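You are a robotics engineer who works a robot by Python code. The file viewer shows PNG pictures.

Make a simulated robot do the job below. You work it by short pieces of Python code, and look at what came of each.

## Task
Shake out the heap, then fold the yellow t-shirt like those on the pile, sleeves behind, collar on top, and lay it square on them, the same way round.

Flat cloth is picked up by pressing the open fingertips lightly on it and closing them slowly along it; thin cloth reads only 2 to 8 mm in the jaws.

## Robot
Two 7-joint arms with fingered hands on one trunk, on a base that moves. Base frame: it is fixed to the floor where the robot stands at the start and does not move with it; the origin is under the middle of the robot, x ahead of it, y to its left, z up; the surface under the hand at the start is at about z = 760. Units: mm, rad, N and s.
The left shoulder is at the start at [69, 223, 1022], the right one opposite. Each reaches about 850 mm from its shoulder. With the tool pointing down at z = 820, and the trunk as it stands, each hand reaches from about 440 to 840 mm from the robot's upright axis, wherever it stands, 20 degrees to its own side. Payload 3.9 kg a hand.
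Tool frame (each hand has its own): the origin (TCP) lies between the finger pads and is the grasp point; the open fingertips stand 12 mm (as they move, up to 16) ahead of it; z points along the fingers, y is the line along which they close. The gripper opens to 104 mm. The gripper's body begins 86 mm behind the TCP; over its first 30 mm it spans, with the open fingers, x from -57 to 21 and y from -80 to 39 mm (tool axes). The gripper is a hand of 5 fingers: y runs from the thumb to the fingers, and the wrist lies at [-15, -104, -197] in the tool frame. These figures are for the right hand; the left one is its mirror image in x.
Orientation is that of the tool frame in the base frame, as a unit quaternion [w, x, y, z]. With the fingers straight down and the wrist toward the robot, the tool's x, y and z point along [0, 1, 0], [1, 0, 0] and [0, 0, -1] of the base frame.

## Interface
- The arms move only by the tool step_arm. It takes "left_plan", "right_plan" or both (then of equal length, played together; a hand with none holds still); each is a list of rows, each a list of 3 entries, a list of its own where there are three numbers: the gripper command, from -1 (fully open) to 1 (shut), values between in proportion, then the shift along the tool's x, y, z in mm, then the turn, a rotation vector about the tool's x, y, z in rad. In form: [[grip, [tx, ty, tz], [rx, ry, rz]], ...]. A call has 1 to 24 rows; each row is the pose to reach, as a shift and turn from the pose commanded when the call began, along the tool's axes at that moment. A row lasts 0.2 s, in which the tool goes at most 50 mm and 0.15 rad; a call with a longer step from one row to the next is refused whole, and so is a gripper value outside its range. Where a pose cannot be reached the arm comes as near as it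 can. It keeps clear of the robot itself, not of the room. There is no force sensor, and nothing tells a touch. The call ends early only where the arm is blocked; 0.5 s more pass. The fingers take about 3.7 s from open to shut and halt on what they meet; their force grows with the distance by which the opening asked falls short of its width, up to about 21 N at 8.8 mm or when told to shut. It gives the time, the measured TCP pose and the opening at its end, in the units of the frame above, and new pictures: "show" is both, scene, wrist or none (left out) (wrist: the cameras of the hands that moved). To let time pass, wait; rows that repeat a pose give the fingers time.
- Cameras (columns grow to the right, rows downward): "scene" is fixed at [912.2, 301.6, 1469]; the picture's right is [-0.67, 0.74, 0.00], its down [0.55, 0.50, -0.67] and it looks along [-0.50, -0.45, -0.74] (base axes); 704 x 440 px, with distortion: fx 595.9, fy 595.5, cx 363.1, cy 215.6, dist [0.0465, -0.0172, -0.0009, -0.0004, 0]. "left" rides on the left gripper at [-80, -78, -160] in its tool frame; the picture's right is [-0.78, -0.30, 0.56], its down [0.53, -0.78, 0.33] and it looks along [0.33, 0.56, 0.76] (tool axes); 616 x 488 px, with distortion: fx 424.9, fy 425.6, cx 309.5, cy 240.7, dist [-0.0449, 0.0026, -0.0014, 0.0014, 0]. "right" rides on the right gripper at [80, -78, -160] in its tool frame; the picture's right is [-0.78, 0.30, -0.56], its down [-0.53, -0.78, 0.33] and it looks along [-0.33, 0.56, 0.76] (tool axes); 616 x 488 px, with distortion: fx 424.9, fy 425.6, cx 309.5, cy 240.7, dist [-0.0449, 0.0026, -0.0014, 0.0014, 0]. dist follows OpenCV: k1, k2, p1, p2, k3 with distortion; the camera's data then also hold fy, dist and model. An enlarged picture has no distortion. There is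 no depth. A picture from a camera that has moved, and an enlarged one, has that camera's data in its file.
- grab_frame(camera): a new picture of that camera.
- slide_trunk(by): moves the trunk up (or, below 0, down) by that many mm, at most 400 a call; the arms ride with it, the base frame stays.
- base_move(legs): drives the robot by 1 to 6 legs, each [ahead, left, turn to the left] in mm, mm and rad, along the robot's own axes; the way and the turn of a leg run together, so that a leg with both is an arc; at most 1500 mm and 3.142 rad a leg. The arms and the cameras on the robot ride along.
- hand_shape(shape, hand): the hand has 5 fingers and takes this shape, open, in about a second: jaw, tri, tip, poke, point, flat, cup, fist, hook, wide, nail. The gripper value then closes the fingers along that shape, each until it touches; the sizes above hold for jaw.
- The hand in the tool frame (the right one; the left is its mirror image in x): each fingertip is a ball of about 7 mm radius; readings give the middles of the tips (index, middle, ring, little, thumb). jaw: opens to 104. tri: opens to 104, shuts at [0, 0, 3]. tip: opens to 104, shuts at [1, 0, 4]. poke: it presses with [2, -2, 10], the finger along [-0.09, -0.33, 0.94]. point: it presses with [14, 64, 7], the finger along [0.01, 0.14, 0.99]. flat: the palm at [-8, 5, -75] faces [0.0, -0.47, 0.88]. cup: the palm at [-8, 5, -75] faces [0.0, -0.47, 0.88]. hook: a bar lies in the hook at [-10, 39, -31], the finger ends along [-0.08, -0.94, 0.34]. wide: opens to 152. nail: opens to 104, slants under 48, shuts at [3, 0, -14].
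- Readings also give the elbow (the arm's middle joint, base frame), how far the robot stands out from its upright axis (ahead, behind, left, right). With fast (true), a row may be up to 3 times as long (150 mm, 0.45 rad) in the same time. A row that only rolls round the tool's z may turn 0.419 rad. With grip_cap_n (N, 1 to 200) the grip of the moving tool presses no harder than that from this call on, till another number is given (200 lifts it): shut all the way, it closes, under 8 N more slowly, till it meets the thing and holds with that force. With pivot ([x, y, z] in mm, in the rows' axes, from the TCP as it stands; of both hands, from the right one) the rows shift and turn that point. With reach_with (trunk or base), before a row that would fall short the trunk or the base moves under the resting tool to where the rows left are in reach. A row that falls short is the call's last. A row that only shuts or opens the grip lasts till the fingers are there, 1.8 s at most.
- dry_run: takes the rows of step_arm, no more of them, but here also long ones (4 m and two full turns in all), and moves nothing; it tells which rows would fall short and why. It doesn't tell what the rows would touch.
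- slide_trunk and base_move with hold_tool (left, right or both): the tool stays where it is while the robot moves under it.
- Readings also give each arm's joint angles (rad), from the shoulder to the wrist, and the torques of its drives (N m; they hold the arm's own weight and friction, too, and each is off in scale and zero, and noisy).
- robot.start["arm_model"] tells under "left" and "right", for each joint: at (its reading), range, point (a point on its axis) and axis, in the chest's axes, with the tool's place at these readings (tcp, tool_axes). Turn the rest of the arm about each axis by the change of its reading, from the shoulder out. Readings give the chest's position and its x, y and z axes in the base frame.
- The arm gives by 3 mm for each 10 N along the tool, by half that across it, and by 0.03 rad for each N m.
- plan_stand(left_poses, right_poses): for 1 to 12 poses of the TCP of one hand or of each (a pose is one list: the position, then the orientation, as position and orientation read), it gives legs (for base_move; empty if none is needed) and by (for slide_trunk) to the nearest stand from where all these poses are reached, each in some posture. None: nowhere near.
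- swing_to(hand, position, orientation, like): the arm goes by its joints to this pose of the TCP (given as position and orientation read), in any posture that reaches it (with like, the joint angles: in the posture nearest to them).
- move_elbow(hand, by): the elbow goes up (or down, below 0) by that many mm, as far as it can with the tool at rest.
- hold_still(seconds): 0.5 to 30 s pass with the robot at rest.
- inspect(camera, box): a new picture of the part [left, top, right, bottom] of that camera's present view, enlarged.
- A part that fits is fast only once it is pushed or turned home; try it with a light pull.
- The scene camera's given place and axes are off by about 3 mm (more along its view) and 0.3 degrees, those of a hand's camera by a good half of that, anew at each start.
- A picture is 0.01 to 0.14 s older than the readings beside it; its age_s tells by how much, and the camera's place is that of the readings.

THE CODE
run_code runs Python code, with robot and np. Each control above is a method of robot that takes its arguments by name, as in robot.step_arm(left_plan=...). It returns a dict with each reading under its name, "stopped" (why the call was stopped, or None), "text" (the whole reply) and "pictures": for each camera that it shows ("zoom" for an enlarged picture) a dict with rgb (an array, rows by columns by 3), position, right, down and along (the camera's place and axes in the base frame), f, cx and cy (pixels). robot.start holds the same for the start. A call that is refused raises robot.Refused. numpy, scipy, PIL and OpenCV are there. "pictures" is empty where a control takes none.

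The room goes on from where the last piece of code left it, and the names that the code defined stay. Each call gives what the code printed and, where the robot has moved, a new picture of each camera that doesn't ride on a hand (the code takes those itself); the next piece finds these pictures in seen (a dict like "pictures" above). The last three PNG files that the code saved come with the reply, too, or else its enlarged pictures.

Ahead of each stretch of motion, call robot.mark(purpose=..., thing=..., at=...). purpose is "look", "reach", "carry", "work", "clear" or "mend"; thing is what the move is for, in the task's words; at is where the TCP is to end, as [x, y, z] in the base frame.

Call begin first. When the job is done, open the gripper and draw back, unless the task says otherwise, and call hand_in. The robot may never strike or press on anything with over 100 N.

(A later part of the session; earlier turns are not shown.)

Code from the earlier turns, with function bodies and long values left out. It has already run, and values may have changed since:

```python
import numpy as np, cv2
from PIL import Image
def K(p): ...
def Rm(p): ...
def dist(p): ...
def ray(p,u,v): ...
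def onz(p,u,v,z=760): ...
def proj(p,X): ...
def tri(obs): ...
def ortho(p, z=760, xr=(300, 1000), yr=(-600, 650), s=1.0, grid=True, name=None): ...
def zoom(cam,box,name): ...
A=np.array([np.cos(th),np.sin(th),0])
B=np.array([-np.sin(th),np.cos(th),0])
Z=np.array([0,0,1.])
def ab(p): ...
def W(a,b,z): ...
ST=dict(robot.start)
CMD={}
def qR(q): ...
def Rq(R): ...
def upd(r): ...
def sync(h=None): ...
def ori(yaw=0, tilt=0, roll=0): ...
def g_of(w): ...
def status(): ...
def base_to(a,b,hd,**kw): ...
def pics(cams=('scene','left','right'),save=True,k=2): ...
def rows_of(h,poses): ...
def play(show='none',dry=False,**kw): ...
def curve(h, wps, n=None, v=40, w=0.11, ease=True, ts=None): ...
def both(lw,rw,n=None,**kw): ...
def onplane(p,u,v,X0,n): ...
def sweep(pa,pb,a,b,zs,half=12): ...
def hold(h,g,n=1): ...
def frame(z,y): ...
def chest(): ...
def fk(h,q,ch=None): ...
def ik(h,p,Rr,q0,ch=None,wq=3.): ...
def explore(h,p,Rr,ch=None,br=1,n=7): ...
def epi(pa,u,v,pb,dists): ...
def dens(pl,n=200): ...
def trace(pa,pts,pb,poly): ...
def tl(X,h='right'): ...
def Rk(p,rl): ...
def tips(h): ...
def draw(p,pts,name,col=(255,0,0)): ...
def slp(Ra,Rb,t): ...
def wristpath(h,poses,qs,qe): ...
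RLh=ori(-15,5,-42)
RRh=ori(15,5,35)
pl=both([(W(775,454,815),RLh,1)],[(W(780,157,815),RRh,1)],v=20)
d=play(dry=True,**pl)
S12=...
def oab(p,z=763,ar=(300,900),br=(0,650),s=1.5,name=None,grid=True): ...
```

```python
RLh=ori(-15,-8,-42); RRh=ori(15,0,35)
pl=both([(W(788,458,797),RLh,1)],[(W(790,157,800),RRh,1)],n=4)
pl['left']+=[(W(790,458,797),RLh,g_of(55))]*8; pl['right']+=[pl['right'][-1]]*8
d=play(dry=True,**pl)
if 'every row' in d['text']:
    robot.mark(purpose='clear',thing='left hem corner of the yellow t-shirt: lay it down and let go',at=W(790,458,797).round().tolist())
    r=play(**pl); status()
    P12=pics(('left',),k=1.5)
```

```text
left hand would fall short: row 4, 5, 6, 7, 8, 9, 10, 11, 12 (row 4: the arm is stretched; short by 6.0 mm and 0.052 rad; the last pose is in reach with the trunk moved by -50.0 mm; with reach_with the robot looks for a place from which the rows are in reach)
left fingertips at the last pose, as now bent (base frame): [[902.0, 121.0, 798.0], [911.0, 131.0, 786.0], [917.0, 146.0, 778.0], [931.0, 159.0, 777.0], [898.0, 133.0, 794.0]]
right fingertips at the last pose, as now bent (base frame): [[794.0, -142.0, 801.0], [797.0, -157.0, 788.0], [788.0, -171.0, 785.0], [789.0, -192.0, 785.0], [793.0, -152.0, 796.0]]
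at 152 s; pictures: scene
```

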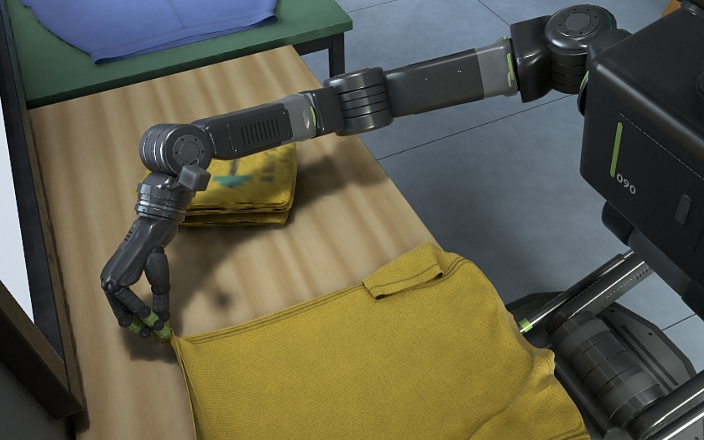

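```python
RLh=ori(-15,0,-42)
pl=both([(W(786,458,797),RLh,1)],[(W(789,157,800),RRh,1)],n=4)
pl['left']+=[(W(788,458,797),RLh,g_of(55))]*8; pl['right']+=[pl['right'][-1]]*8
d=play(dry=True,**pl)
if 'every row' in d['text']:
    robot.mark(purpose='clear',thing='left hem corner of the yellow t-shirt: lay it down and let go',at=W(788,458,797).round().tolist())
    r=play(**pl); status()
    P12=pics(('left',),k=1.5)
```

```text
every row is in reach
left fingertips at the last pose, as now bent (base frame): [[900.0, 121.0, 798.0], [910.0, 132.0, 787.0], [915.0, 147.0, 778.0], [928.0, 161.0, 777.0], [896.0, 133.0, 793.0]]
right fingertips at the last pose, as now bent (base frame): [[793.0, -141.0, 801.0], [796.0, -157.0, 788.0], [787.0, -171.0, 785.0], [788.0, -191.0, 785.0], [792.0, -151.0, 796.0]]
t 155.3 base [ 33.1 306.2] 0.1 trunk [-118.0, 273.0] stopped None
left [788.5 458.  796.9] cmd [788. 458. 797.] w 54.3 q [1.529, 0.316, -0.597, 0.574, 1.456, -1.203, -0.072] elb [419.7 618.2 905. ]
right [789.3 157.5 799.3] cmd [789. 157. 800.] w 0.0 q [1.559, 0.377, -0.824, 0.707, 1.51, -1.124, 0.033] elb [418.8 -25.6 912. ]
at 155 s; pictures: scene, left.png
```

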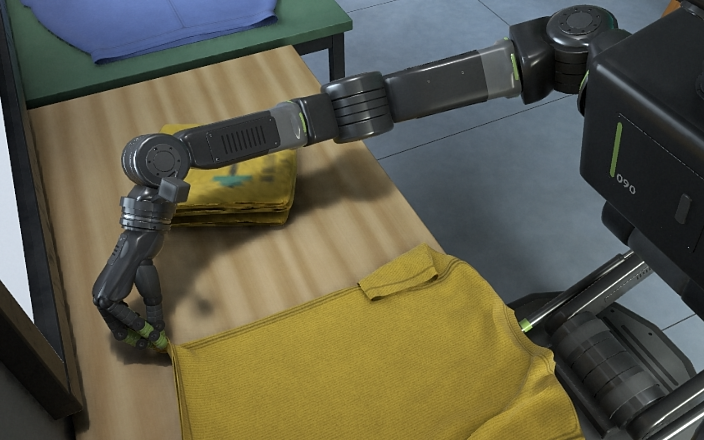

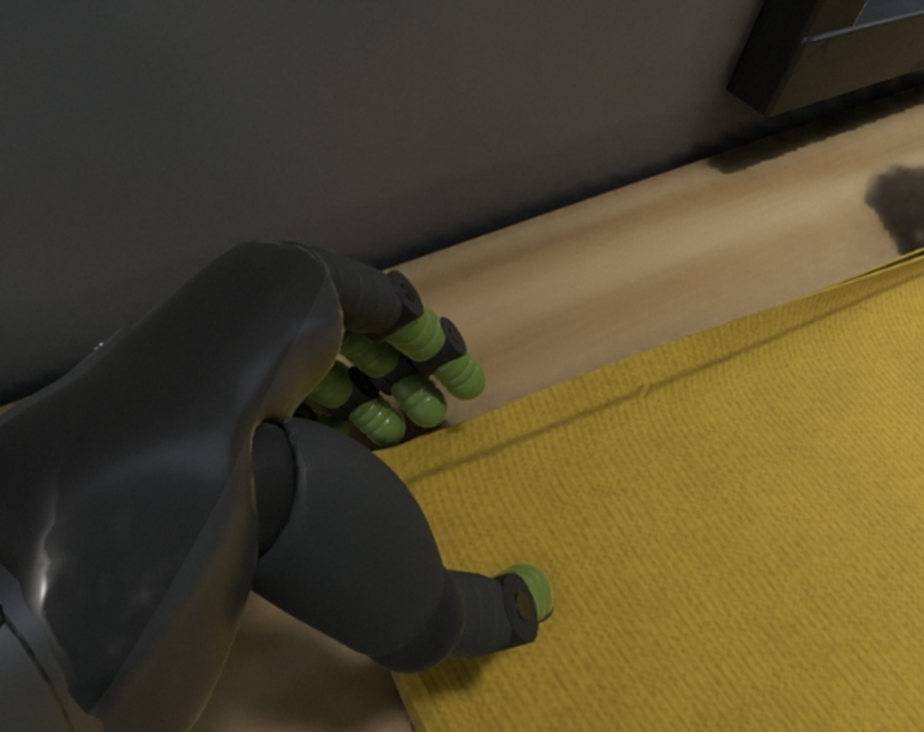

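```python
S13=pics(('scene',),save=False)['scene']; PL=P12['left']
for px in [(392,672),(425,730),(380,450),(600,370),(820,290)]: print(px,ab(onz(PL,px[0]/1.5,px[1]/1.5,766)))
Y1=zoom('scene',[340,230,490,325],'z1.png')
oab(S13,name='o1.png')
oab(PL,ar=(650,900),br=(250,600),s=2.5,name='o2.png',z=766);
```

```text
(392, 672) [760.4 502.3 766. ]
(425, 730) [742.2 501.7 766. ]
(380, 450) [827.3 470.5 766. ]
(600, 370) [816.8 375.  766. ]
(820, 290) [802.  245.4 766. ]
at 155 s; pictures: z1.png, o1.png, o2.png
```

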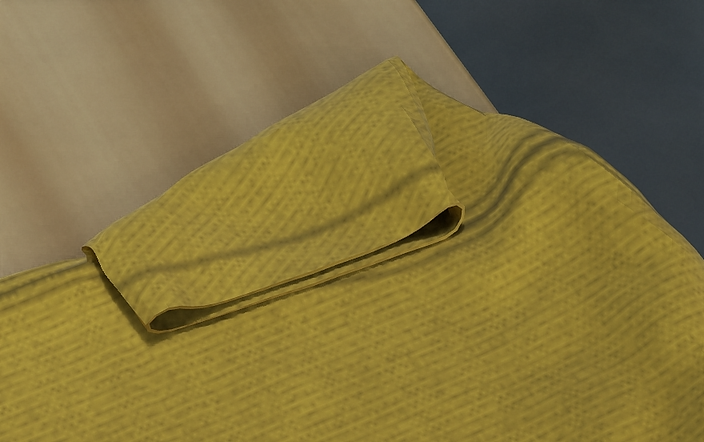

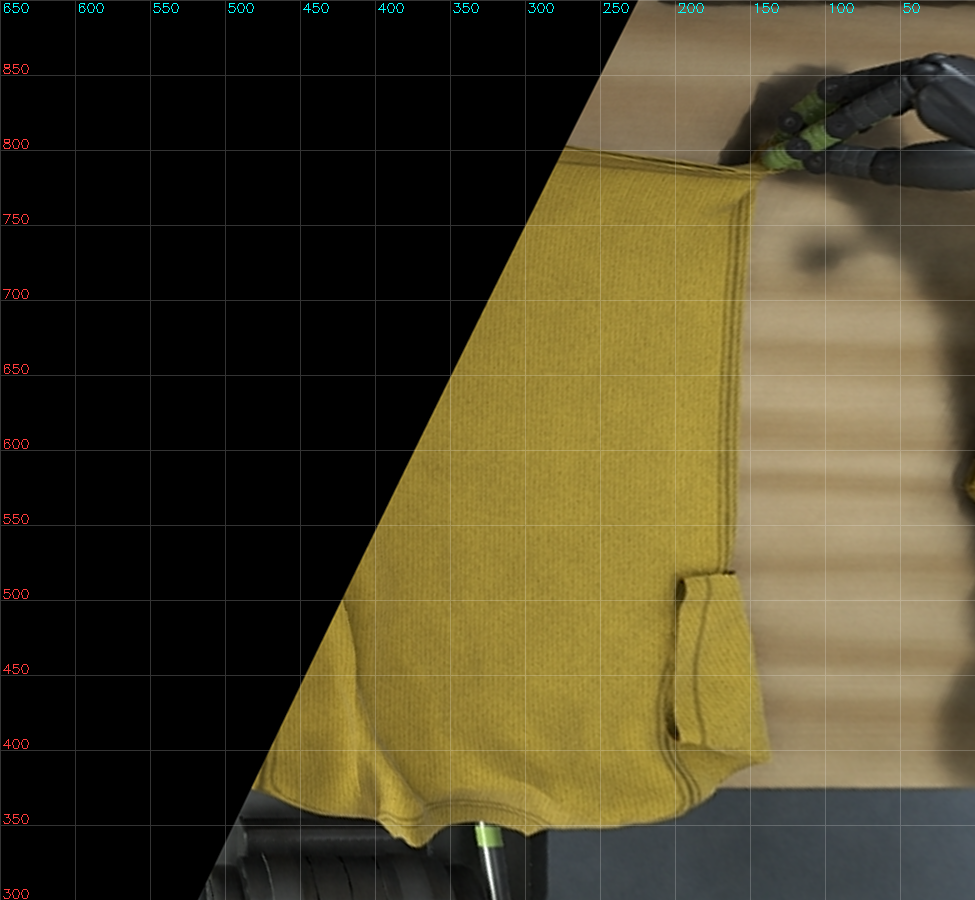

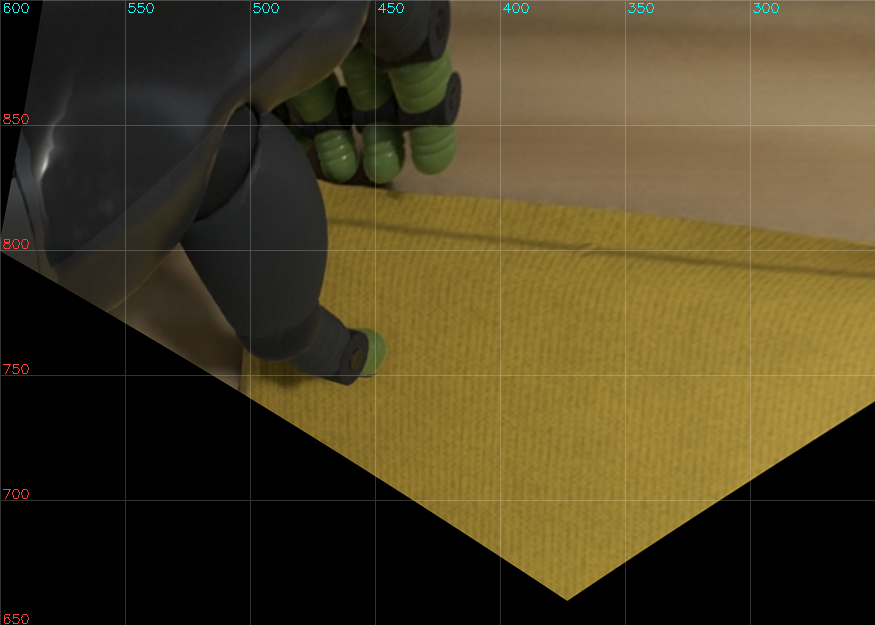

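```python
RL=ori(-88,28); pre=W(458,235,830)
pl=curve('left',[(W(770,462,850),ori(-20,5,-38),g_of(55)),(W(600,380,900),ori(-55,20,-15),g_of(46)),(pre,RL,g_of(40))],v=38)
d=play(left=pl,dry=True)
if 'every row' in d['text']:
    robot.mark(purpose='reach',thing='right sleeve of the yellow t-shirt',at=W(458,195,780).round().tolist())
    k=len(pl)//2
    r=play(left=pl); status()
    P14=pics(('left',),k=2)
```

```text
every row is in reach
left fingertips at the last pose, as now bent (base frame): [[496.0, 18.0, 843.0], [512.0, 13.0, 844.0], [529.0, 8.0, 846.0], [543.0, 7.0, 858.0], [523.0, 75.0, 811.0]]
STOPPED clock: 159.8
left_position: [553.1, 71.5, 857.2]
left_orientation: [0.23, 0.966, -0.107, -0.048]
left_width: 41.5
left_shape: jaw
left_fingertips: [[-6.1, 26.8, 4.4], [11.2, 26.2, 3.2], [27.0, 28.4, 0.2], [43.5, 30.0, -11.3], [0.9, -27.8, 2.9]]
left_joint angles: [1.183, 0.52, -0.742, 2.028, 1.489, -1.098, -0.225]
left_joint torques: [13.76, -0.41, 6.03, 3.14, 0.29, 1.13, 0.01]
left_elbow: [582.0, 497.0, 819.0]
right_position: [790.4, -149.7, 801.1]
right_orientation: [-0.2, 0.715, 0.631, 0.226]
right_width: 0.0
right_shape: jaw
right_fingertips: [[7.5, 1.6, 3.0], [-12.7, 5.6, 6.1], [-27.0, -1.2, 0.2], [-43.3, 1.4, -11.9], [-3.6, 1.2, 1.5]]
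right_joint angles: [1.564, 0.377, -0.824, 0.7, 1.51, -1.127, 0.03]
right_joint torques: [19.72, 0.14, 2.75, 3.57, 0.58, 0.81, 0.07]
right_elbow: [379.0, -180.0, 913.0]
left joints allow a turn about the tool's z of: [2.967, -2.793]
trunk travel left (down, up): [-118.0, 274.0]
robot x, y, heading: [144.7, 271.7, -0.381]
stands out: [820.0, 440.0, 450.0, 400.0]
chest position: [187.8, 251.2, 993.3]
chest axes: [[0.8956, -0.357, -0.2652], [0.3704, 0.9289, 0.0002], [0.2463, -0.0984, 0.9642]]
stopped in row 17 (left hand): the arm was blocked; the commanded pose is now the measured one
t 159.8 base [ 32.9 306.1] 0.1 trunk [-118.0, 274.0] stopped stopped in row 17 (left hand): the arm was blocked; the commanded pose is now the measured one
left [486.5 272.6 857.2] cmd [486.5 272.6 857.2] w 41.5 q [1.183, 0.52, -0.742, 2.028, 1.489, -1.098, -0.225] elb [354.6 678.2 819. ]
right [789.2 155.9 801.1] cmd [789.2 155.9 801.1] w 0.0 q [1.564, 0.377, -0.824, 0.7, 1.51, -1.127, 0.03] elb [418.8 -25.6 913. ]
at 160 s; pictures: scene, left.png
```

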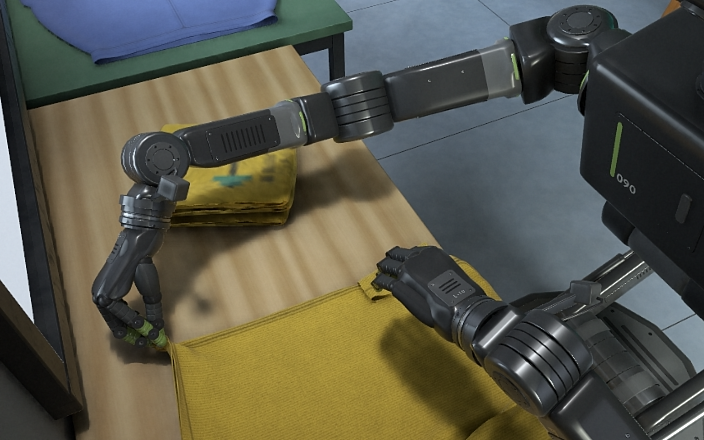

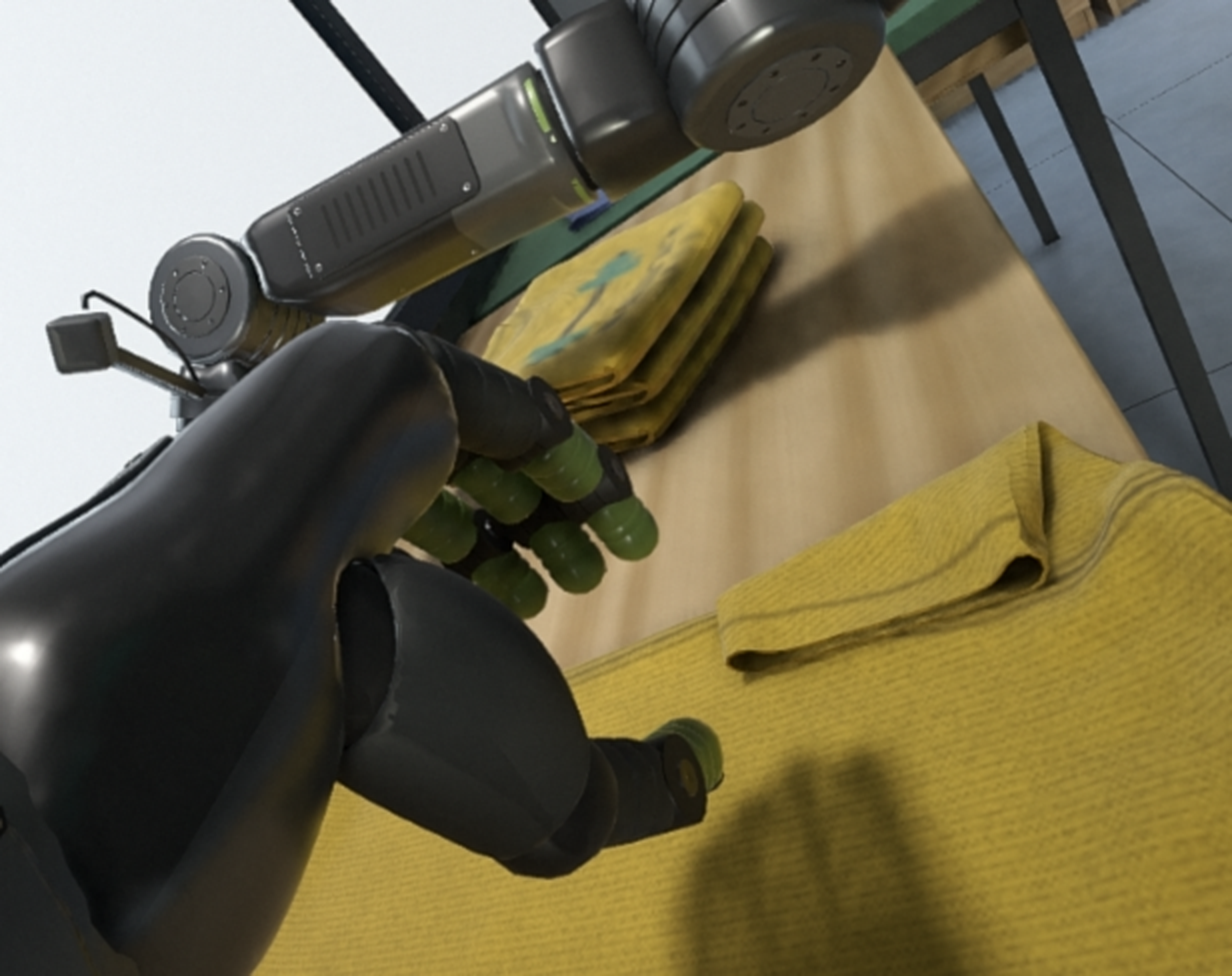

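```python
CMD['right']=(W(789,157,800),RRh)
robot.mark(purpose='mend',thing='left elbow: raise it clear of the table',at=[float(x) for x in ST['left_position']])
r=robot.move_elbow(hand='left',by=170); upd(r); sync('left'); status()
Y2=zoom('left',[340,190,600,380],'z2.png')
Y1=zoom('scene',[340,230,490,325],'z1.png')
```

```text
t 161.6 base [ 33.1 306.2] 0.1 trunk [-118.0, 274.0] stopped None
left [486.8 273.2 857.5] cmd [486.8 273.2 857.5] w 41.5 q [1.843, 0.763, -1.576, 2.026, 1.93, -0.48, -0.347] elb [364.5 739.3 987. ]
right [789.3 156.4 800.7] cmd [789. 157. 800.] w 0.0 q [1.562, 0.374, -0.824, 0.695, 1.511, -1.126, 0.026] elb [418.4 -24.7 914. ]
at 162 s; pictures: scene, z2.png, z1.png
```

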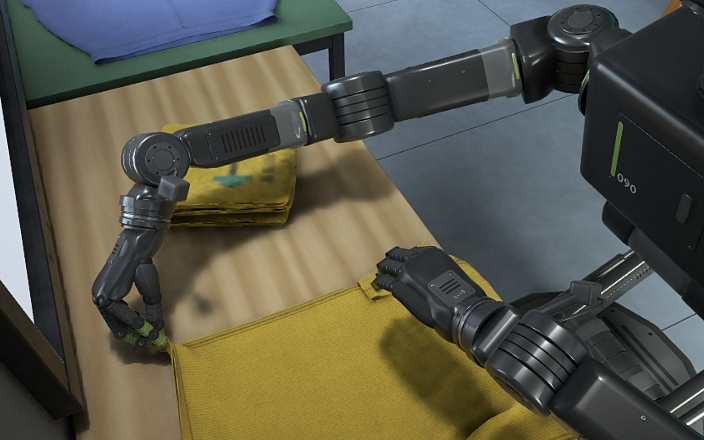

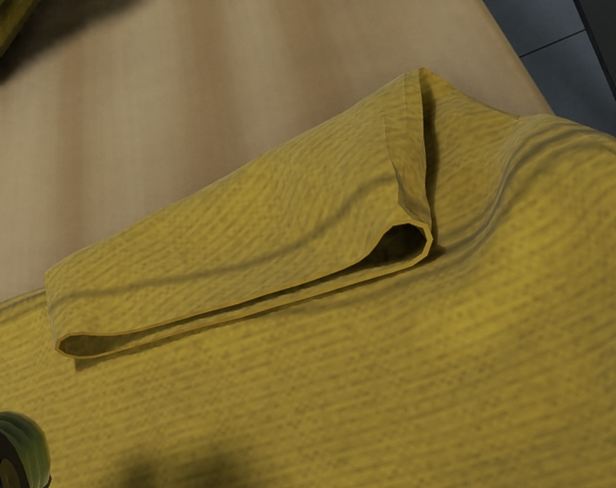

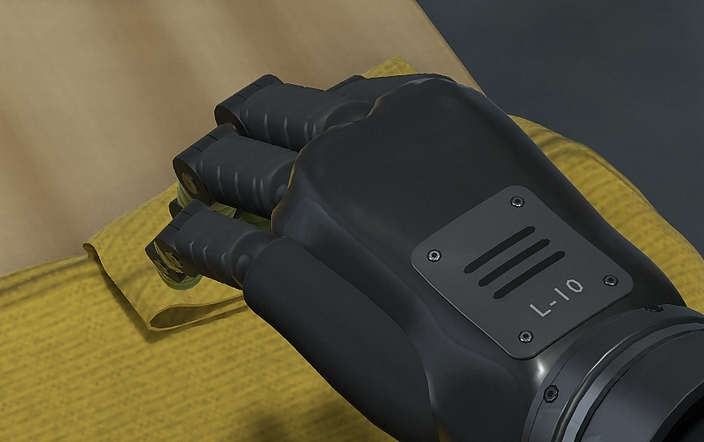

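```python
for o in ([(Y1,147,325),(Y2,56,346)],[(Y1,463,207),(Y2,425,225)],[(Y1,398,57),(Y2,421,68)],[(Y1,82,250),(Y2,45,272)]):
    X,e=tri(o); print(ab(X),np.round(e,1))
Y2a=Y2
RL=ori(-88,25); pre=W(445,205,822)
pl=curve('left',[(pre,RL,g_of(36))],v=25)
d=play(left=pl,dry=True)
if 'every row' in d['text']:
    robot.mark(purpose='reach',thing='right sleeve of the yellow t-shirt',at=W(445,195,785).round().tolist())
    r=play(left=pl); status()
    Y2=zoom('left',[240,220,560,460],'z2.png')
```

```text
[517.5 202.6 772.3] [0.9 0.9]
[409.3 205.9 770. ] [1.7 1.7]
[394.  139.6 763.7] [1.4 1.4]
[522.8 168.3 771.3] [0.7 0.7]
every row is in reach
left fingertips at the last pose, as now bent (base frame): [[476.0, 1.0, 829.0], [492.0, -4.0, 830.0], [507.0, -9.0, 833.0], [523.0, -12.0, 845.0], [498.0, 46.0, 807.0]]
t 163.4 base [ 33.1 306.2] 0.1 trunk [-118.0, 274.0] stopped None
left [445.4 204.8 821.9] cmd [445. 205. 822.] w 37.4 q [1.892, 0.545, -1.717, 2.037, 1.669, -0.368, -0.126] elb [404.6 680.  997. ]
right [789.4 156.2 800.3] cmd [789. 157. 800.] w 0.0 q [1.562, 0.375, -0.824, 0.7, 1.511, -1.126, 0.03] elb [418.8 -25.6 913. ]
at 164 s; pictures: scene, z2.png
```

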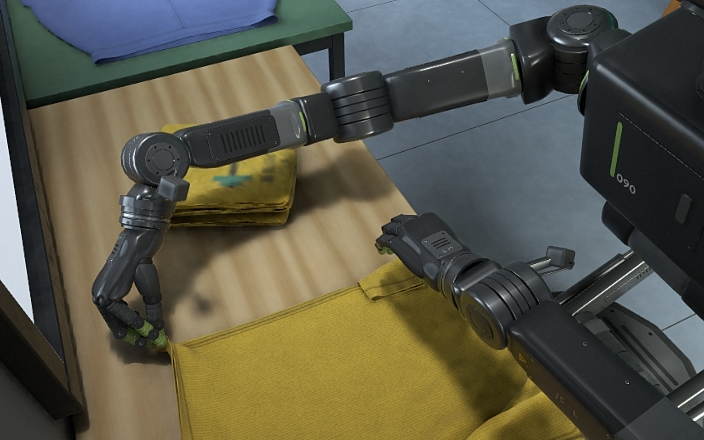

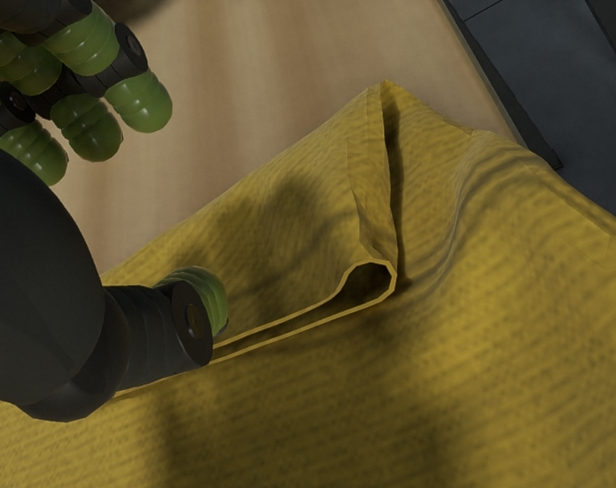

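```python
for o in ([(Y2a,422,227),(Y2,386,263)],[(Y2a,428,256),(Y2,388,294)],[(Y2a,421,68),(Y2,386,80)],[(Y2a,395,225),(Y2,350,264)],[(Y2a,358,266),(Y2,331,297)],[(Y2a,520,116),(Y2,472,129)]):
    X,e=tri(o); print(ab(X),np.round(e,1))
# table height by matching wood grain between the two views
PLb=pics(('left',),save=False)['left']
def sweep2(pa,pb,a,b,zs,half=25,step=0.7,sg=12):
    g=np.arange(-half,half+.1,step); aa,bb=np.meshgrid(g,g); best=[]
    for z in zs:
        X=(a+aa.ravel())[:,None]*A+(b+bb.ravel())[:,None]*B+z*Z; v=[]
        for p in (pa,pb):
            uv=proj(p,X).astype(np.float32).reshape(*aa.shape,2)
            im=cv2.remap(p['rgb'].astype(np.float32).mean(2),uv[...,0],uv[...,1],cv2.INTER_LINEAR); im=cv2.GaussianBlur(im,(0,0),1)-cv2.GaussianBlur(im,(0,0),sg); v.append(im/(np.linalg.norm(im)+1e-6))
        best.append((v[0]*v[1]).sum())
    i=int(np.argmax(best)); return float(zs[i]),round(float(best[i]),2)
for a_,b_ in [(400,235),(385,230),(420,245),(440,180),(400,215)]: print(a_,b_,sweep2(Y2a,Y2,a_,b_,np.arange(750,790,0.5),half=10,step=0.3,sg=6))
```

```text
[410.6 211.3 773.1] [0.1 0.1]
[412.2 219.8 772.6] [0.6 0.6]
[394.7 144.9 766.4] [0.1 0.1]
[415.5 215.4 782.1] [0.9 0.9]
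[429.5 207.8 765. ] [0.6 0.6]
[379.1 177.2 764.1] [0.3 0.3]
400 235 (766.0, 0.75)
385 230 (789.0, 0.28)
420 245 (762.5, 0.67)
440 180 (776.5, 0.35)
400 215 (764.0, 0.84)
at 164 s; pictures: none, as the robot has not moved
```

```python
RL=ori(-88,4); G=W(448,194,778.5)
pl=curve('left',[(G+Z*14,ori(-88,8),g_of(36)),(G,RL,g_of(36))],v=12,w=0.08)
d=play(left=pl,dry=True)
if 'every row' in d['text']:
    r=play(left=pl); status(); print([ab(x) for x in tips('left')])
    Y2=zoom('left',[240,230,500,430],'z2.png')
```

```text
every row is in reach
left fingertips at the last pose, as now bent (base frame): [[475.0, -9.0, 775.0], [490.0, -16.0, 775.0], [505.0, -21.0, 780.0], [520.0, -28.0, 792.0], [498.0, 37.0, 773.0]]
t 166.3 base [ 33.1 306.2] 0.1 trunk [-118.0, 274.0] stopped None
left [449.1 194.2 777.3] cmd [448.  194.  778.5] w 37.4 q [2.021, 0.304, -1.817, 1.888, 1.665, -0.623, 0.019] elb [ 429.6  607.  1037. ]
right [789.4 155.9 800.3] cmd [789. 157. 800.] w 0.0 q [1.564, 0.377, -0.824, 0.703, 1.51, -1.127, 0.033] elb [418.8 -25.6 913. ]
[array([443.8, 169.3, 774.8]), array([460.4, 167.8, 775.5]), array([477.9, 168.8, 779. ]), array([493.4, 168.9, 791.3]), array([448.1, 220. , 772.4])]
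at 166 s; pictures: scene, z2.png
```

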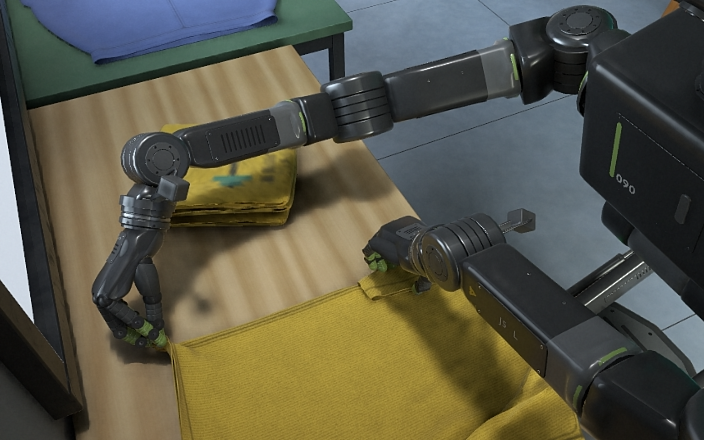

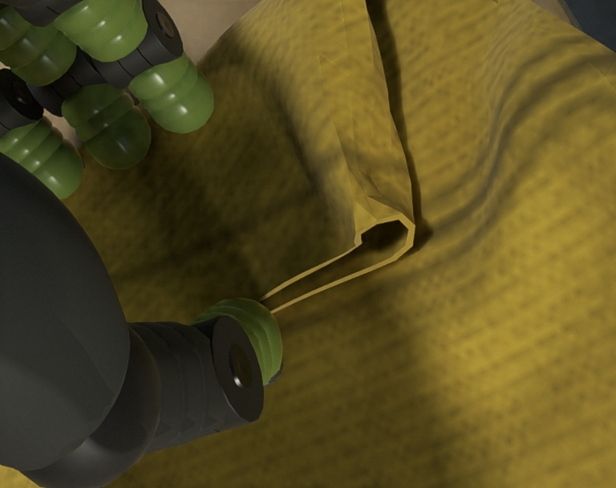

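```python
def pinch(h,w0,keep=0.8,n=7,extra=3,dz=0):
    p0,Rr=CMD[h]; y=Rr[:,1].copy(); y[2]=0; out=[]
    for i in range(1,n+1):
        t=i/n; out.append((p0-y*keep*w0/2*t+Z*dz*t,Rr,g_of(w0*(1-t)) if i<n else 1.))
    return out+[out[-1]]*extra
pl=pinch('left',36,keep=0.75)
r=play(left=pl,grip_cap_n=12); status(); print(ST['left_fingertips'])
Y2=zoom('left',[240,230,500,430],'z2.png')
pl=curve('left',[(CMD['left'][0]+W(0,10,22),RL,1)],v=12)
r=play(left=pl); status()
Y3=zoom('left',[200,200,560,470],'z3.png')
```

```text
t 168.6 base [ 33.1 306.2] 0.1 trunk [-118.0, 274.0] stopped None
left [448.4 207.2 777.6] cmd [447.5 207.5 778.5] w 8.5 q [2.019, 0.346, -1.815, 1.918, 1.667, -0.628, 0.003] elb [ 425.3  620.4 1036. ]
right [789.4 155.9 800.3] cmd [789. 157. 800.] w 0.0 q [1.564, 0.377, -0.824, 0.703, 1.51, -1.127, 0.033] elb [418.8 -25.6 913. ]
[[-5.6, 10.2, 2.2], [10.9, 7.7, 1.6], [27.0, 5.7, 1.4], [42.3, 7.4, -11.7], [-0.6, -3.3, 0.4]]
t 169.5 base [ 33.1 306.2] 0.1 trunk [-118.0, 274.0] stopped None
left [448.1 217.8 799.3] cmd [447.5 217.5 800.5] w 8.1 q [2.058, 0.384, -1.791, 1.941, 1.731, -0.656, -0.028] elb [ 419.5  632.1 1048. ]
right [789.4 156.1 800.3] cmd [789. 157. 800.] w 0.0 q [1.562, 0.377, -0.824, 0.702, 1.51, -1.127, 0.031] elb [418.8 -25.6 913. ]
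at 170 s; pictures: scene, z2.png, z3.png
```

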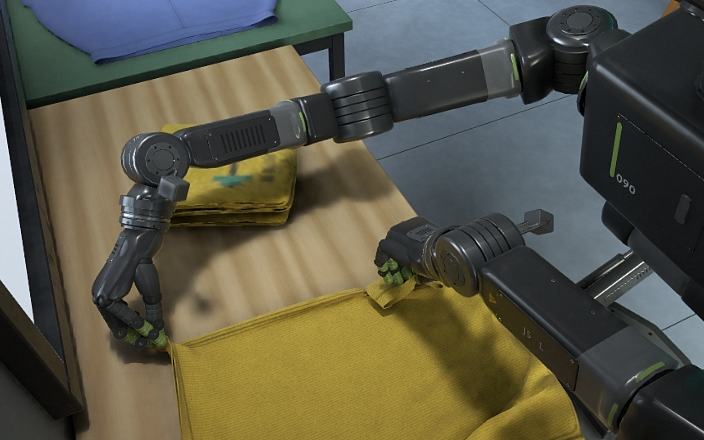

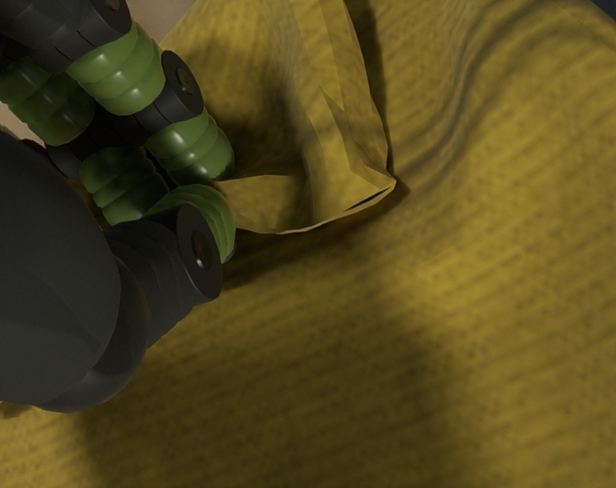

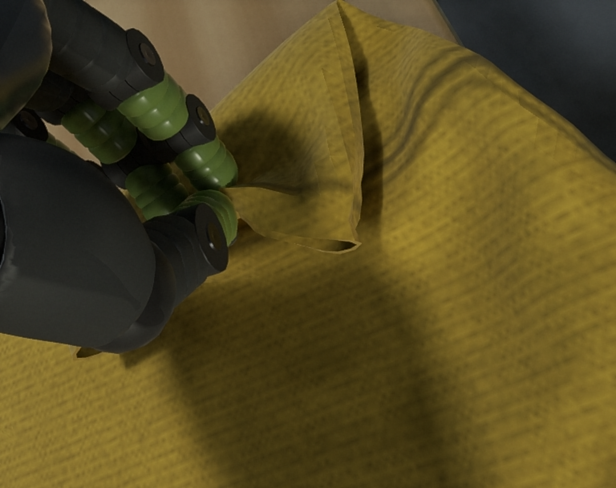

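```python
RLe=ori(-88,18); RRe=ori(5,18,10)
lw=[(W(455,270,830),ori(-88,10),1),(W(461,315,822),ori(-88,15),1),(W(464,342,795),RLe,1)]
rw=[(W(793,195,828),ori(12,8,27),1),(W(797,250,828),ori(8,14,18),1),(W(798,285,798),RRe,1)]
pl=both(lw,rw,n=14,ts=[1,2,3])
d=play(dry=True,**pl)
if 'every row' in d['text']:
    robot.mark(purpose='work',thing='yellow t-shirt: fold the right side and sleeve onto its back',at=W(464,342,795).round().tolist())
    r=play(**pl); status()
    P15=pics(k=1.5,cams=('scene','left','right'))
```

```text
every row is in reach
left fingertips at the last pose, as now bent (base frame): [[550.0, 136.0, 794.0], [566.0, 132.0, 795.0], [582.0, 129.0, 795.0], [598.0, 126.0, 808.0], [559.0, 147.0, 793.0]]
right fingertips at the last pose, as now bent (base frame): [[851.0, -28.0, 797.0], [851.0, -48.0, 793.0], [838.0, -59.0, 794.0], [832.0, -76.0, 803.0], [847.0, -38.0, 797.0]]
t 173.7 base [ 33.1 306.2] 0.1 trunk [-118.0, 274.0] stopped None
left [464.8 341.8 794.1] cmd [464. 342. 795.] w 8.1 q [1.78, 0.899, -1.614, 2.065, 2.005, -0.648, -0.639] elb [333.5 771.  971. ]
right [798.4 284.2 799. ] cmd [798. 285. 798.] w 0.0 q [1.55, 0.255, -1.164, 1.19, 0.56, -0.991, 0.983] elb [427.6  16.7 901. ]
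at 176 s; pictures: scene, scene.png, left.png, right.png
```

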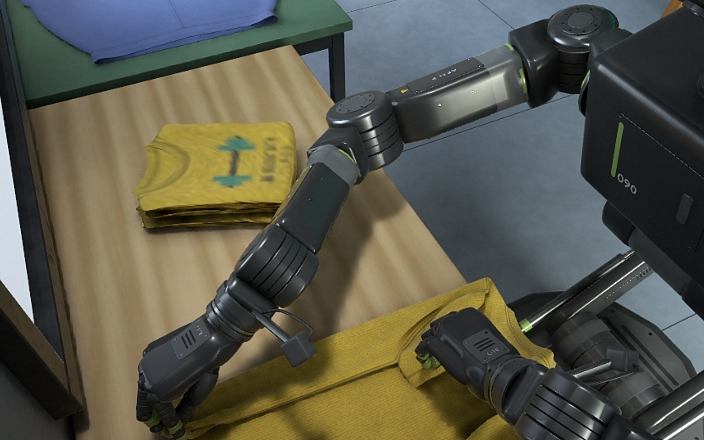

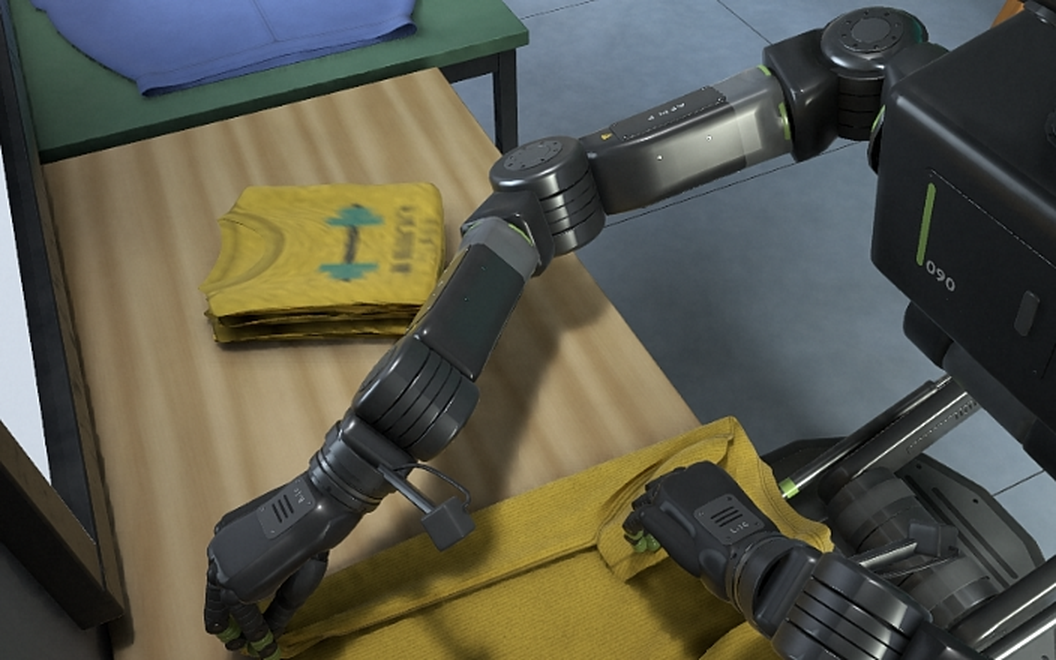

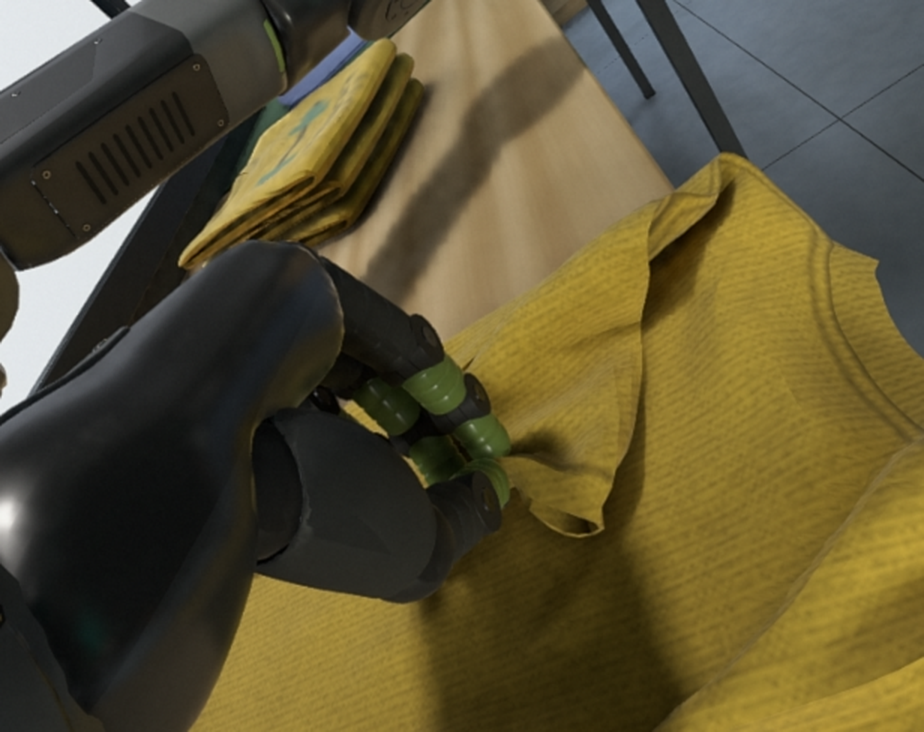

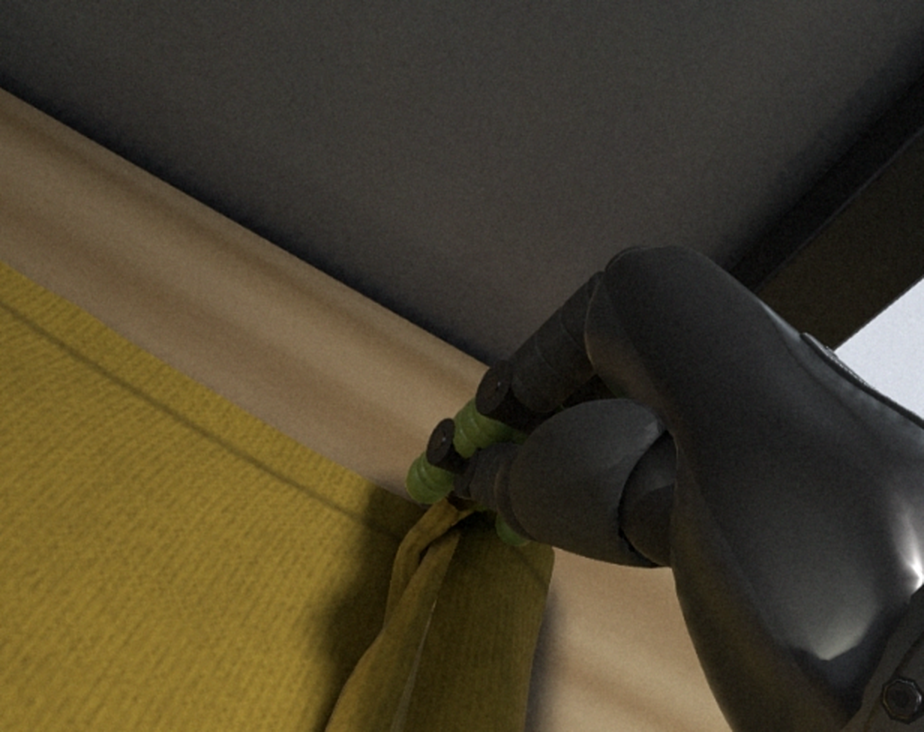

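```python
oab(P15['scene'],z=772,name='o1.png',ar=(300,870),br=(100,500),s=2)
oab(P15['right'],z=768,name='o2.png',ar=(650,900),br=(150,520),s=2)
oab(P15['left'],z=768,name='o3.png',ar=(300,600),br=(150,520),s=2);
```

```text
at 176 s; pictures: o1.png, o2.png, o3.png
```

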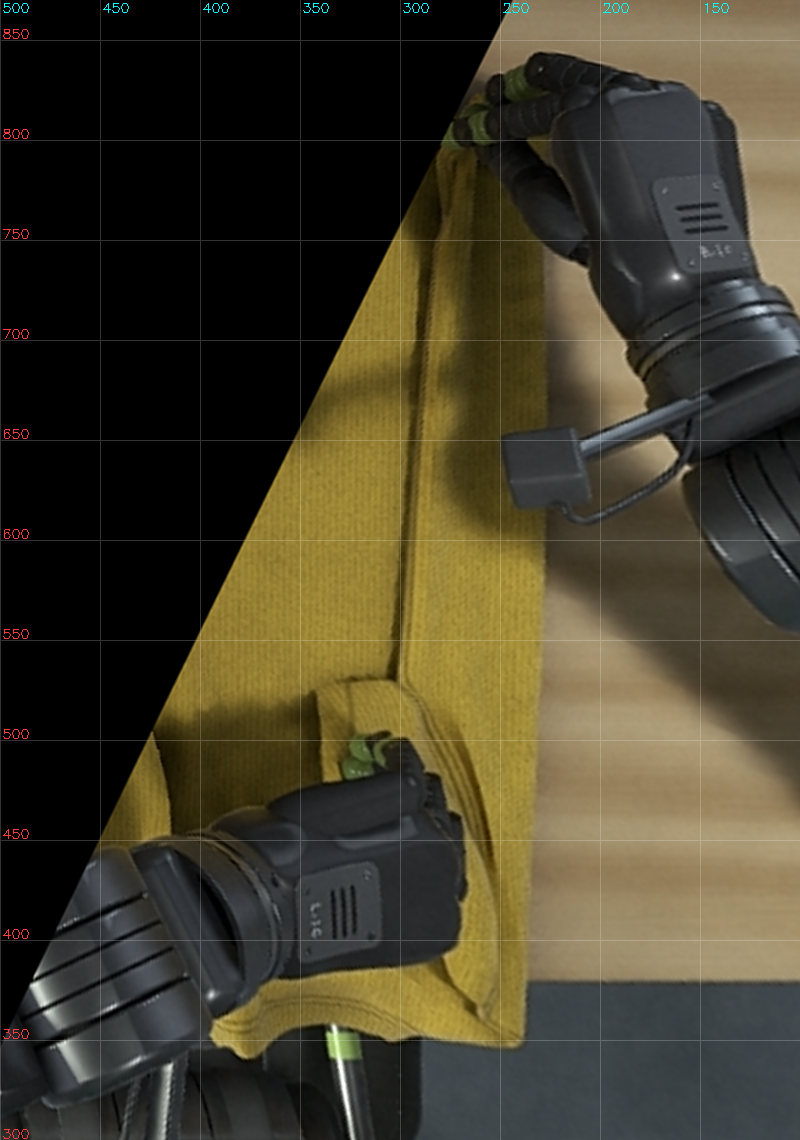

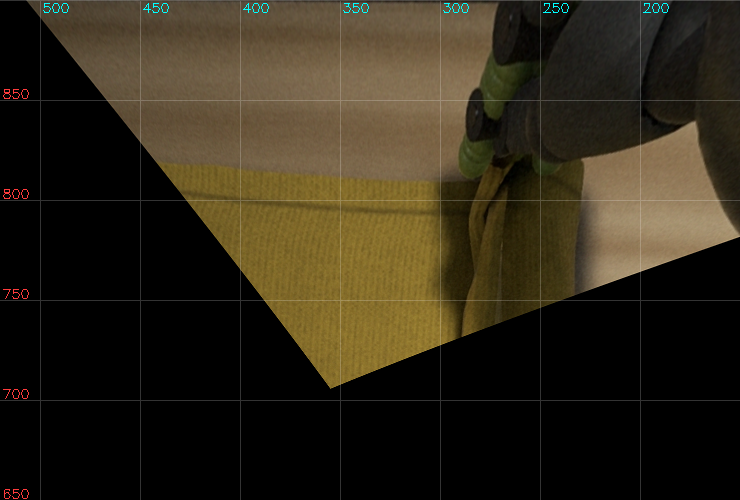

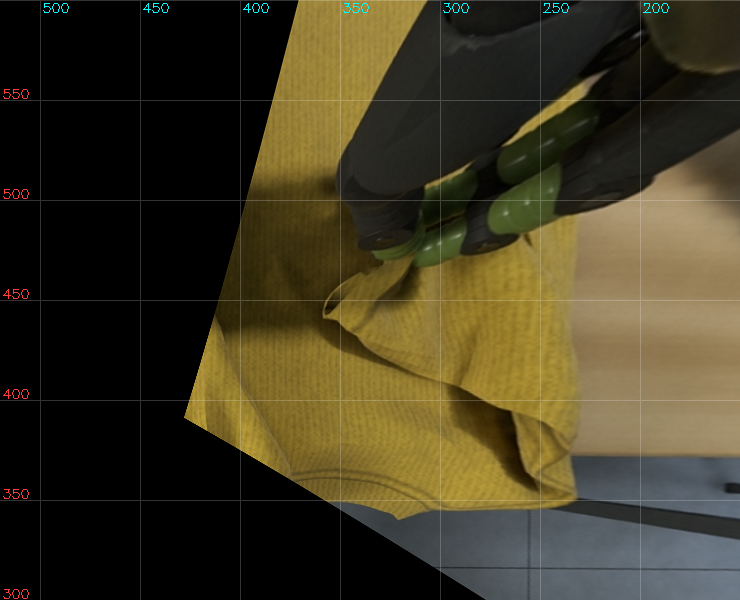

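```python
pL=W(464,347,786); pR=W(803,290,792)
pl=both([(pL,RLe,1)],[(pR,RRe,1)],n=2)
pl['left']+=[(pL,RLe,g_of(28))]*6; pl['right']+=[(pR,RRe,g_of(26))]*6
for i in range(1,4):
    pl['left'].append((pL+W(0,4*i,15*i),RLe,g_of(40))); pl['right'].append((pR+W(2*i,2*i,15*i),RRe,g_of(36)))
robot.mark(purpose='clear',thing='right side of the yellow t-shirt: let go',at=(pL+W(0,12,45)).round().tolist())
r=play(**pl); status()
P16=pics(k=1.5,cams=('left','right'))
```

```text
t 180.1 base [ 33.1 306.2] 0.1 trunk [-118.0, 274.0] stopped None
left [464.1 359.1 829.8] cmd [464. 359. 831.] w 39.8 q [1.841, 0.953, -1.562, 2.077, 2.089, -0.73, -0.644] elb [321.4 782.3 985. ]
right [809.4 295.4 837.7] cmd [809. 296. 837.] w 34.8 q [1.623, 0.197, -1.131, 1.11, 0.609, -1.026, 0.922] elb [436.3  35.3 923. ]
at 180 s; pictures: scene, left.png, right.png
```

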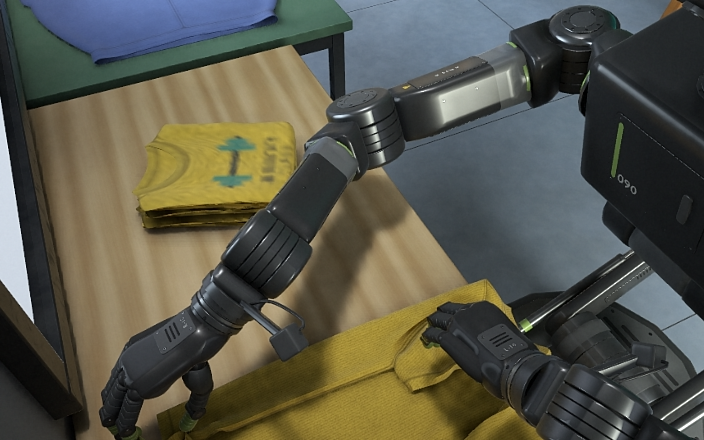

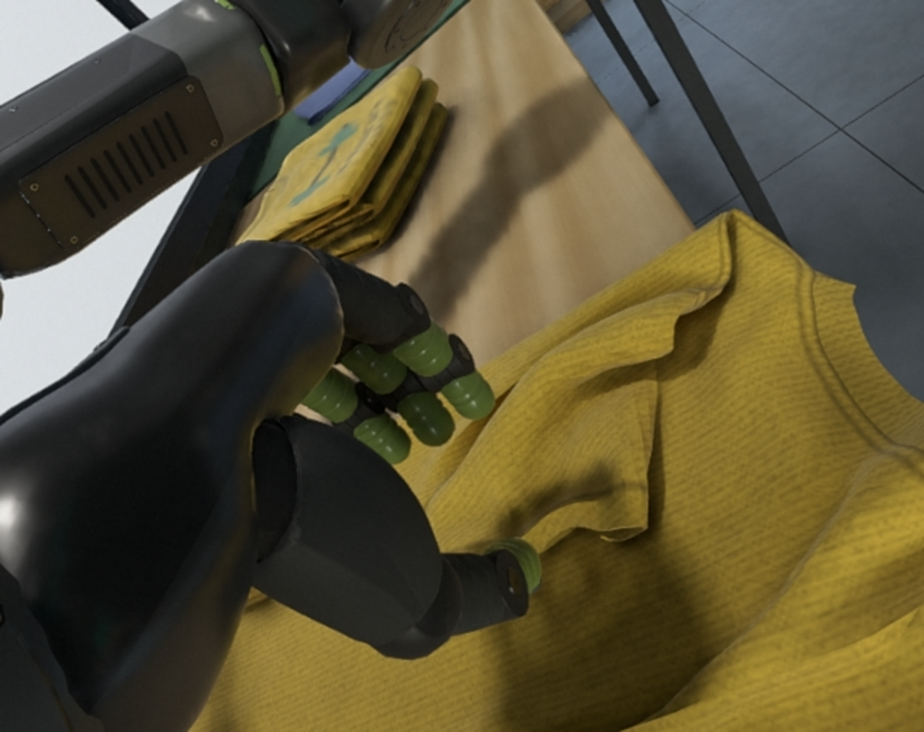

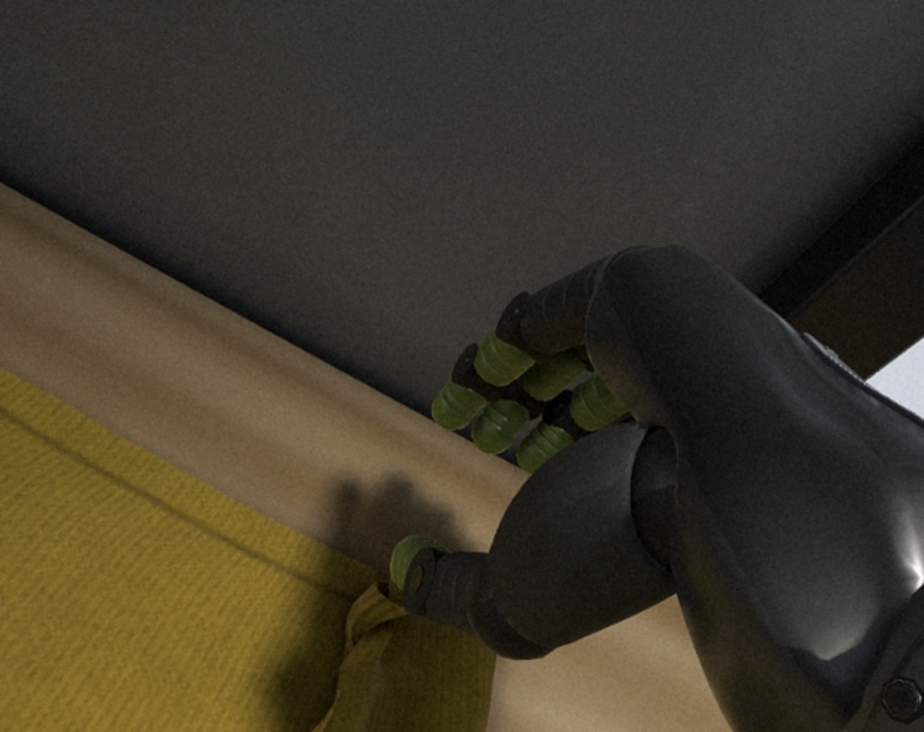

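```python
Y1=zoom('scene',[130,365,260,440],'z1.png')
Y2=zoom('right',[180,340,360,488],'z2.png')
Y3=zoom('scene',[370,260,540,410],'z3.png')
```

```text
at 180 s; pictures: z1.png, z2.png, z3.png
```

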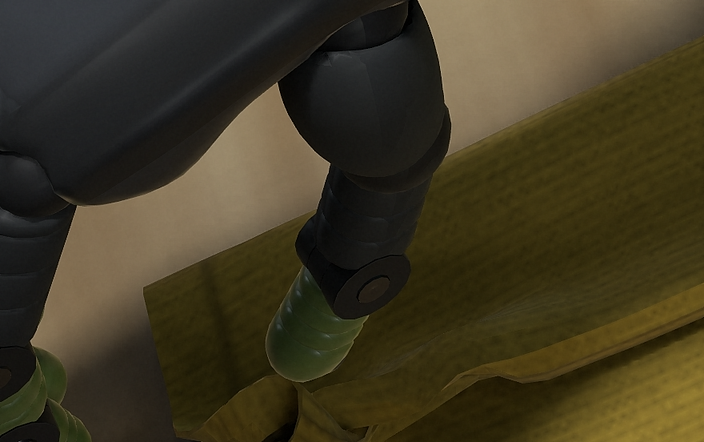

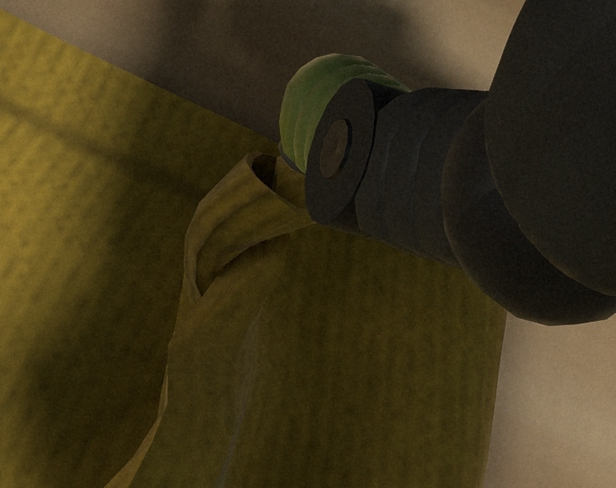

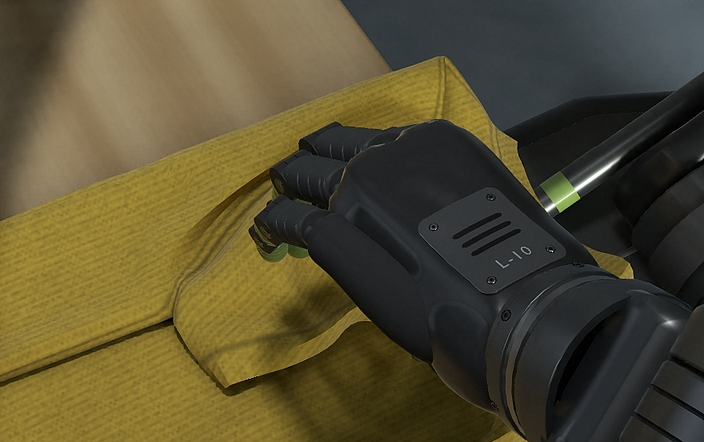

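```python
lw=[(W(490,450,900),ori(-75,18),g_of(44)),(W(660,520,915),ori(-55,12),g_of(44))]
rw=[(W(740,270,885),ori(20,15,5),g_of(38)),(W(500,400,930),ori(75,0),g_of(38))]
pl=both(lw,rw,n=15,ts=[1,2.4])
print([round(np.linalg.norm(a[0]-b[0])) for a,b in zip(pl['left'],pl['right'])])
d=play(dry=True,**pl)
```

```text
[349, 347, 343, 337, 328, 316, 297, 271, 238, 203, 173, 157, 159, 176, 201]
every row is in reach
left fingertips at the last pose, as now bent (base frame): [[807.0, 208.0, 916.0], [824.0, 212.0, 916.0], [839.0, 215.0, 919.0], [854.0, 221.0, 932.0], [801.0, 262.0, 906.0]]
right fingertips at the last pose, as now bent (base frame): [[624.0, 208.0, 927.0], [638.0, 198.0, 927.0], [651.0, 188.0, 931.0], [664.0, 181.0, 943.0], [598.0, 164.0, 928.0]]
at 180 s; pictures: scene
```

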